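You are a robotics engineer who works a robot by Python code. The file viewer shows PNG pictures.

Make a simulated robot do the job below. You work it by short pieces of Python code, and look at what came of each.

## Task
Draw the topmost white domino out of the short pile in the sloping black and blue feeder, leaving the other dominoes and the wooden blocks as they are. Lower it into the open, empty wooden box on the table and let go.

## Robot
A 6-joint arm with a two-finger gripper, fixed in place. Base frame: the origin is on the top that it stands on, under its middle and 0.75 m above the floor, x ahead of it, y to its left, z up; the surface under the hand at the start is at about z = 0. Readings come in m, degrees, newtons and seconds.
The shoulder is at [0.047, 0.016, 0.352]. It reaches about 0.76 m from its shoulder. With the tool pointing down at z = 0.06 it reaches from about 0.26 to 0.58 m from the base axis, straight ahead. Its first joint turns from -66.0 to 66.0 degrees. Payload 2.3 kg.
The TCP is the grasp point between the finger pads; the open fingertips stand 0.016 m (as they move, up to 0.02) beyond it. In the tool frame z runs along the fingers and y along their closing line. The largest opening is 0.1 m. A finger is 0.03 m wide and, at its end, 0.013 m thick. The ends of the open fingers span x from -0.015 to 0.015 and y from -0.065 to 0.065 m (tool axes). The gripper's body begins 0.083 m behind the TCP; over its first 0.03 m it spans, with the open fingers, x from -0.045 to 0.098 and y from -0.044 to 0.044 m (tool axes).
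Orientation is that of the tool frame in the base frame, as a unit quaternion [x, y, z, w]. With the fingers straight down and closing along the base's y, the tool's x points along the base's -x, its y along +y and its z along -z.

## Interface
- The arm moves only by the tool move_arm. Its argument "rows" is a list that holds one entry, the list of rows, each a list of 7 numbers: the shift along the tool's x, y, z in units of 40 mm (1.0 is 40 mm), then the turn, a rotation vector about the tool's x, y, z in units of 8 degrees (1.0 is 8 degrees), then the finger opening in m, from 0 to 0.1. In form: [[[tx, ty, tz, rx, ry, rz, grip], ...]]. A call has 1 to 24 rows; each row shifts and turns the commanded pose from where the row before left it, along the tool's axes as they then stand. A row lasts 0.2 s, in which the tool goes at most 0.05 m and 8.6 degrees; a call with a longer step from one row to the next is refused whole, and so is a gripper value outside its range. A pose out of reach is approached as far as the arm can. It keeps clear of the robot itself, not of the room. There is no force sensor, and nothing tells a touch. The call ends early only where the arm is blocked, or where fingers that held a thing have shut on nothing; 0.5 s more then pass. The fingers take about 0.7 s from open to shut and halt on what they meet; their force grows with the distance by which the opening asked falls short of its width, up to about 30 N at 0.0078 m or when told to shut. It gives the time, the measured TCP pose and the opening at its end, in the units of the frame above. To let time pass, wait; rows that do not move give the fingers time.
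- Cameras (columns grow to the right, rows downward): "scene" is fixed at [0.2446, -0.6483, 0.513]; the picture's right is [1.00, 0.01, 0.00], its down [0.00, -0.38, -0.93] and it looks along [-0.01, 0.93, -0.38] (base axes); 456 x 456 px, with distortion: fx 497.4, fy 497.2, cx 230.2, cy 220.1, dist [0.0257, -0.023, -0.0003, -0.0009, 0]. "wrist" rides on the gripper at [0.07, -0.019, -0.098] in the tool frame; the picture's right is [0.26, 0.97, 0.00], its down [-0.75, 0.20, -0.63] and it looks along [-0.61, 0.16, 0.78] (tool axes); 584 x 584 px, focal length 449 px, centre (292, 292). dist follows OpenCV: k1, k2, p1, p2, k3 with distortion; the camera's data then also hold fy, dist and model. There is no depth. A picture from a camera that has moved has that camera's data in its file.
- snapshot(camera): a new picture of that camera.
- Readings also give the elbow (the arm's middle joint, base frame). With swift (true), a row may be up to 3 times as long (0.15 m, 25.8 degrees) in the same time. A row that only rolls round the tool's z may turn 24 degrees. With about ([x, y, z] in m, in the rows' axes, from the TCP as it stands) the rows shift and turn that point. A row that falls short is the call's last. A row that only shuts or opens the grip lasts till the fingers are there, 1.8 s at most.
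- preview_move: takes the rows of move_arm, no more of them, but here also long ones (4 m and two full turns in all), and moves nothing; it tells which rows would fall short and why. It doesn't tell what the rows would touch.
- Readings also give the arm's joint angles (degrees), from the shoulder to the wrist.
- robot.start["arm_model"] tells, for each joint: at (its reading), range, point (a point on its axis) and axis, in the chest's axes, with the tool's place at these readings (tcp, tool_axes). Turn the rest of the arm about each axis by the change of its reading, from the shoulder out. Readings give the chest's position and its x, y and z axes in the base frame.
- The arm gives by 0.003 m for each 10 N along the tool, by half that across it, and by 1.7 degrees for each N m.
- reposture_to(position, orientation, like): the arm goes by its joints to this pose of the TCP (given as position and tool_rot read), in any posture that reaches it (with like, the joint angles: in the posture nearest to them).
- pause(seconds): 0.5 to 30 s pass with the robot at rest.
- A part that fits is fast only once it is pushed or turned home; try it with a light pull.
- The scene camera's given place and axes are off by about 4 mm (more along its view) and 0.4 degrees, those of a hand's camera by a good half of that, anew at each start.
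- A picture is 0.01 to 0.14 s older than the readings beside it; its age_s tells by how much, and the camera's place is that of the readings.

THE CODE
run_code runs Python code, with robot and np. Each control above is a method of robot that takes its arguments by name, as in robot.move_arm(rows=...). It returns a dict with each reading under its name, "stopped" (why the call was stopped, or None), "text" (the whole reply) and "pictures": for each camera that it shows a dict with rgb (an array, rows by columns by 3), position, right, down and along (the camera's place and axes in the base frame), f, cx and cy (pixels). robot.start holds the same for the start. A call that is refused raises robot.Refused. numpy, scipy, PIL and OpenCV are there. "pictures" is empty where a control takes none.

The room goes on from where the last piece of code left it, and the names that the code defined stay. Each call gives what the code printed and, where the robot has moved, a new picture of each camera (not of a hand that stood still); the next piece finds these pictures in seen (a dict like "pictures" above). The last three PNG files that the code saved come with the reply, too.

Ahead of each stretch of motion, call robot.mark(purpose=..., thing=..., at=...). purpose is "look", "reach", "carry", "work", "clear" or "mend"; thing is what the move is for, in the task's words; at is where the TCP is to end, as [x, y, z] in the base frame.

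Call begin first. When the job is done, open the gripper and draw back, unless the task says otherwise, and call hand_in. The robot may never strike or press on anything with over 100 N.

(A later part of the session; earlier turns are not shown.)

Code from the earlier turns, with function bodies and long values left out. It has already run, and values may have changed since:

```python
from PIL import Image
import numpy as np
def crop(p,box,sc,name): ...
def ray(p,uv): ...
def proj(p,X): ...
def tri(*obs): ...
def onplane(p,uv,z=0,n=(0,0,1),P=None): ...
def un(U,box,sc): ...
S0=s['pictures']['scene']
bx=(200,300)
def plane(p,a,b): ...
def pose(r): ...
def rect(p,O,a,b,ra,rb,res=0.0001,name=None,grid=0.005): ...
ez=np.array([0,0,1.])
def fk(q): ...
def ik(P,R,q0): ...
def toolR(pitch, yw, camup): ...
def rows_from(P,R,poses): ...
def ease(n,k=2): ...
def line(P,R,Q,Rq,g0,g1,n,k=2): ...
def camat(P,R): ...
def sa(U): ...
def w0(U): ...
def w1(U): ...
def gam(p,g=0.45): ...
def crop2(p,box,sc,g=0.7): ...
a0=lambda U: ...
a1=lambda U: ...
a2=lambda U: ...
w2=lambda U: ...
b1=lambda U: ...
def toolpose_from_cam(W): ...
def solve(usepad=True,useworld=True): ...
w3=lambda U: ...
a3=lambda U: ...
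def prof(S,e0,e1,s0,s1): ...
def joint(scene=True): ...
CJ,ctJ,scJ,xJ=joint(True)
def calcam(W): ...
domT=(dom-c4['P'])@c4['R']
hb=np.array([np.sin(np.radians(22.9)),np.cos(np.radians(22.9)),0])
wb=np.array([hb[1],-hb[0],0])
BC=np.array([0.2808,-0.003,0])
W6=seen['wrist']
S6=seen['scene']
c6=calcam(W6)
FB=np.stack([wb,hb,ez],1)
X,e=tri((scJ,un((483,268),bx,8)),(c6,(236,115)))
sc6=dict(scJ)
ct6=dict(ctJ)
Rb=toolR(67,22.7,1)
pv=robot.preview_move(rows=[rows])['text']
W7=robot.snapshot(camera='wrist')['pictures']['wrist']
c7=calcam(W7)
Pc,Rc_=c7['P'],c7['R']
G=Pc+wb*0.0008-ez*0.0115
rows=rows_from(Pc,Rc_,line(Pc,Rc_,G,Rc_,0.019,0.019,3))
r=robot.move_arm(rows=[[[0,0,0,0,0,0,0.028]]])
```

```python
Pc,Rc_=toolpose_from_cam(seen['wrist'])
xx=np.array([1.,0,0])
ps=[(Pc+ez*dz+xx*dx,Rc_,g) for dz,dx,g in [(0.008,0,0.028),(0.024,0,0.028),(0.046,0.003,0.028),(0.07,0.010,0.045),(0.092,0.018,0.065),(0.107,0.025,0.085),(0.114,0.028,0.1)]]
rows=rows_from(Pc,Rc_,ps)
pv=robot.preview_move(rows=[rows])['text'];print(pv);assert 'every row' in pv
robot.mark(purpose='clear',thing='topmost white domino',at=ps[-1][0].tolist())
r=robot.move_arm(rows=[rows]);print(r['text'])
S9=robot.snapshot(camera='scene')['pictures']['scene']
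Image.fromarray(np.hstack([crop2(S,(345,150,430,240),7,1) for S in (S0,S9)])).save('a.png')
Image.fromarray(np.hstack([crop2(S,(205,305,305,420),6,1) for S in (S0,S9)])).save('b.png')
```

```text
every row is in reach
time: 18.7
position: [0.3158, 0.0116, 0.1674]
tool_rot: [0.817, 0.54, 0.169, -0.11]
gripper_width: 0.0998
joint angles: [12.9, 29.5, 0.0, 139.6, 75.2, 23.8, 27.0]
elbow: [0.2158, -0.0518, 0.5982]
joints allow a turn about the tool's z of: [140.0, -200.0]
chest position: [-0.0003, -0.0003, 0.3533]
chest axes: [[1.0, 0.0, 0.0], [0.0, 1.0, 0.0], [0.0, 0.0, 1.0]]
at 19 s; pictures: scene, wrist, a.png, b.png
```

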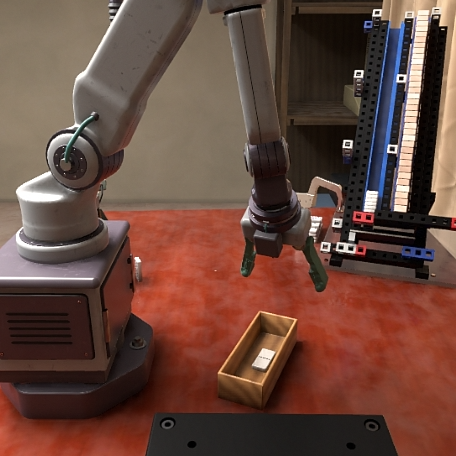

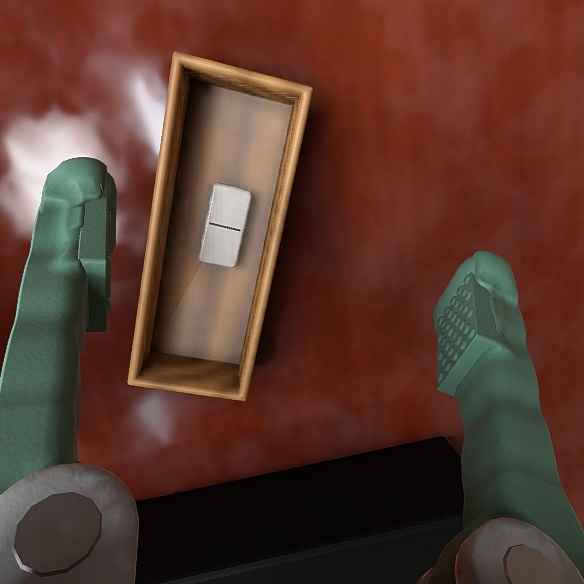

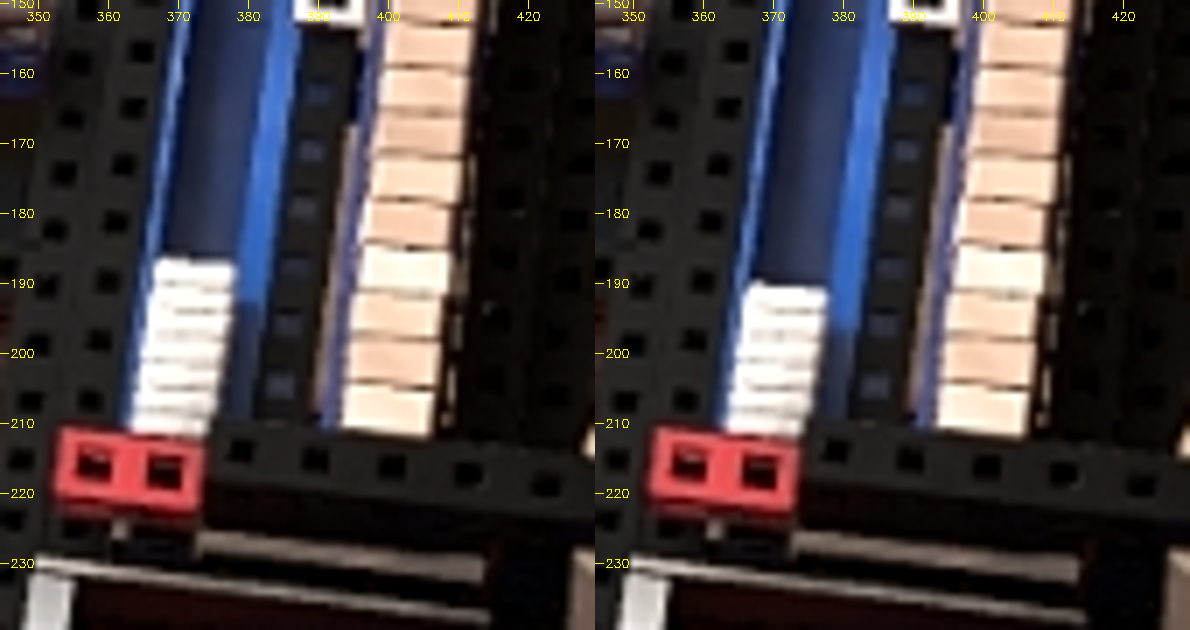

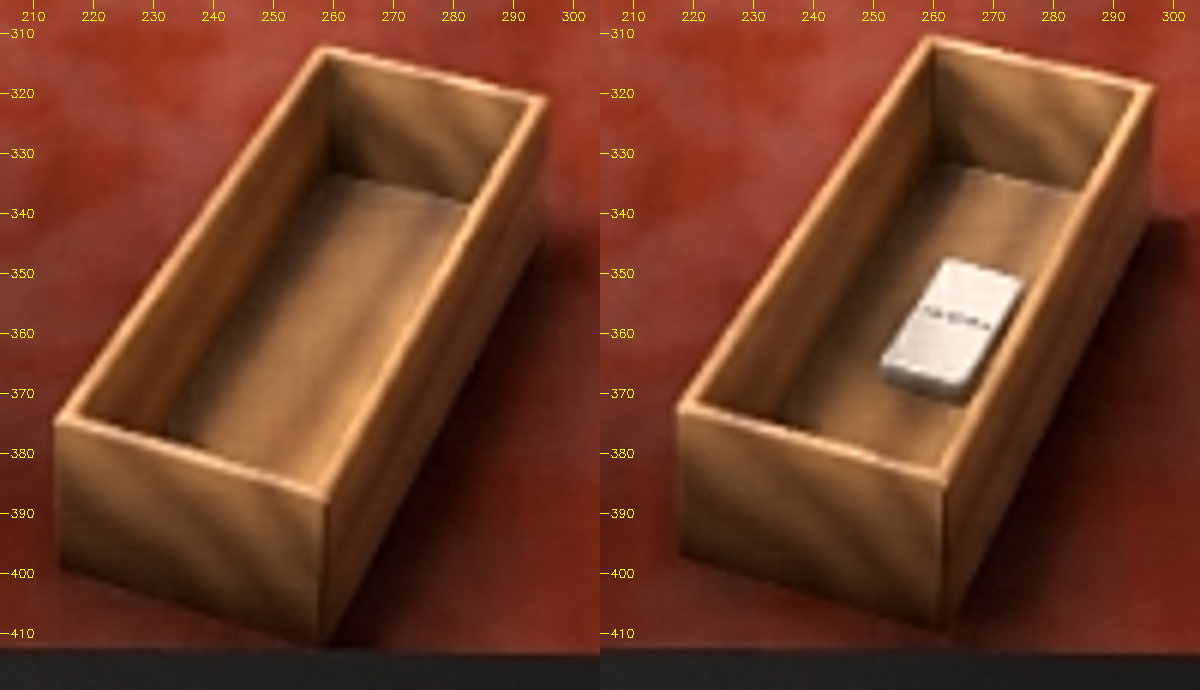

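```python
old=np.array([onplane(scJ,un(U,(205,305),6),0.043) for U in [(54,419),(326,499),(548,98),(322,45)]])
new=np.array([onplane(scJ,un((U[0]-600,U[1]),(205,305),6),0.043) for U in [(676,407),(947,483),(1155,86),(928,35)]])
hd=lambda c:np.degrees(np.arctan2(*(c[2]+c[3]-c[0]-c[1])[:2]))
print((new-old).mean(0),np.linalg.norm((new-old).mean(0)),hd(new)-hd(old))
Image.fromarray(np.hstack([crop2(S,(280,0,456,290),2,1) for S in (S0,S6,S9)])).save('a.png')
```

```text
[0.0037 0.0054 0.    ] 0.006530268327494213 -0.9215561397729637
at 19 s; pictures: a.png
```

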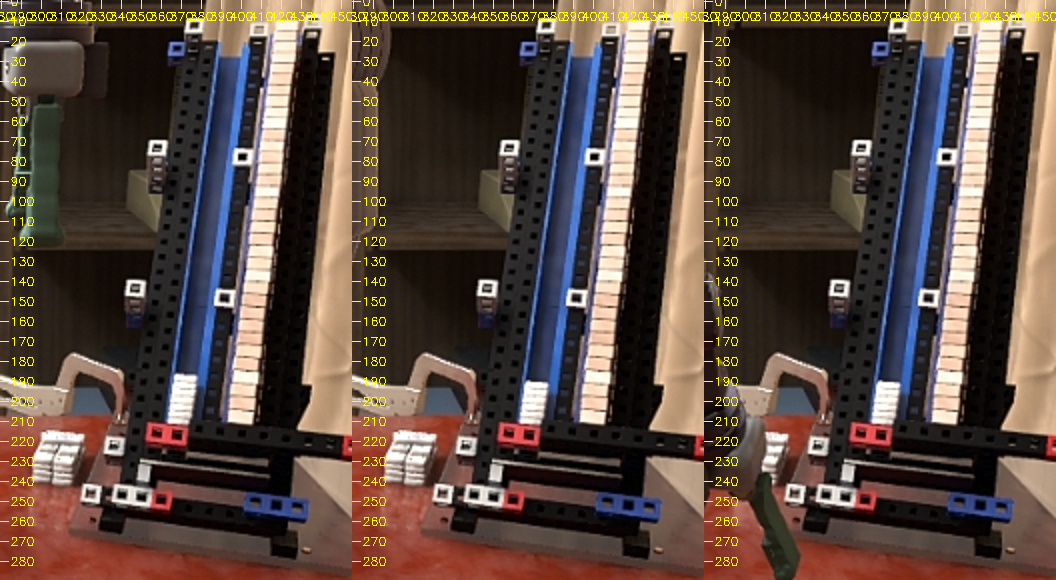

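Request:
hand_in()

```text
Handed in.
```

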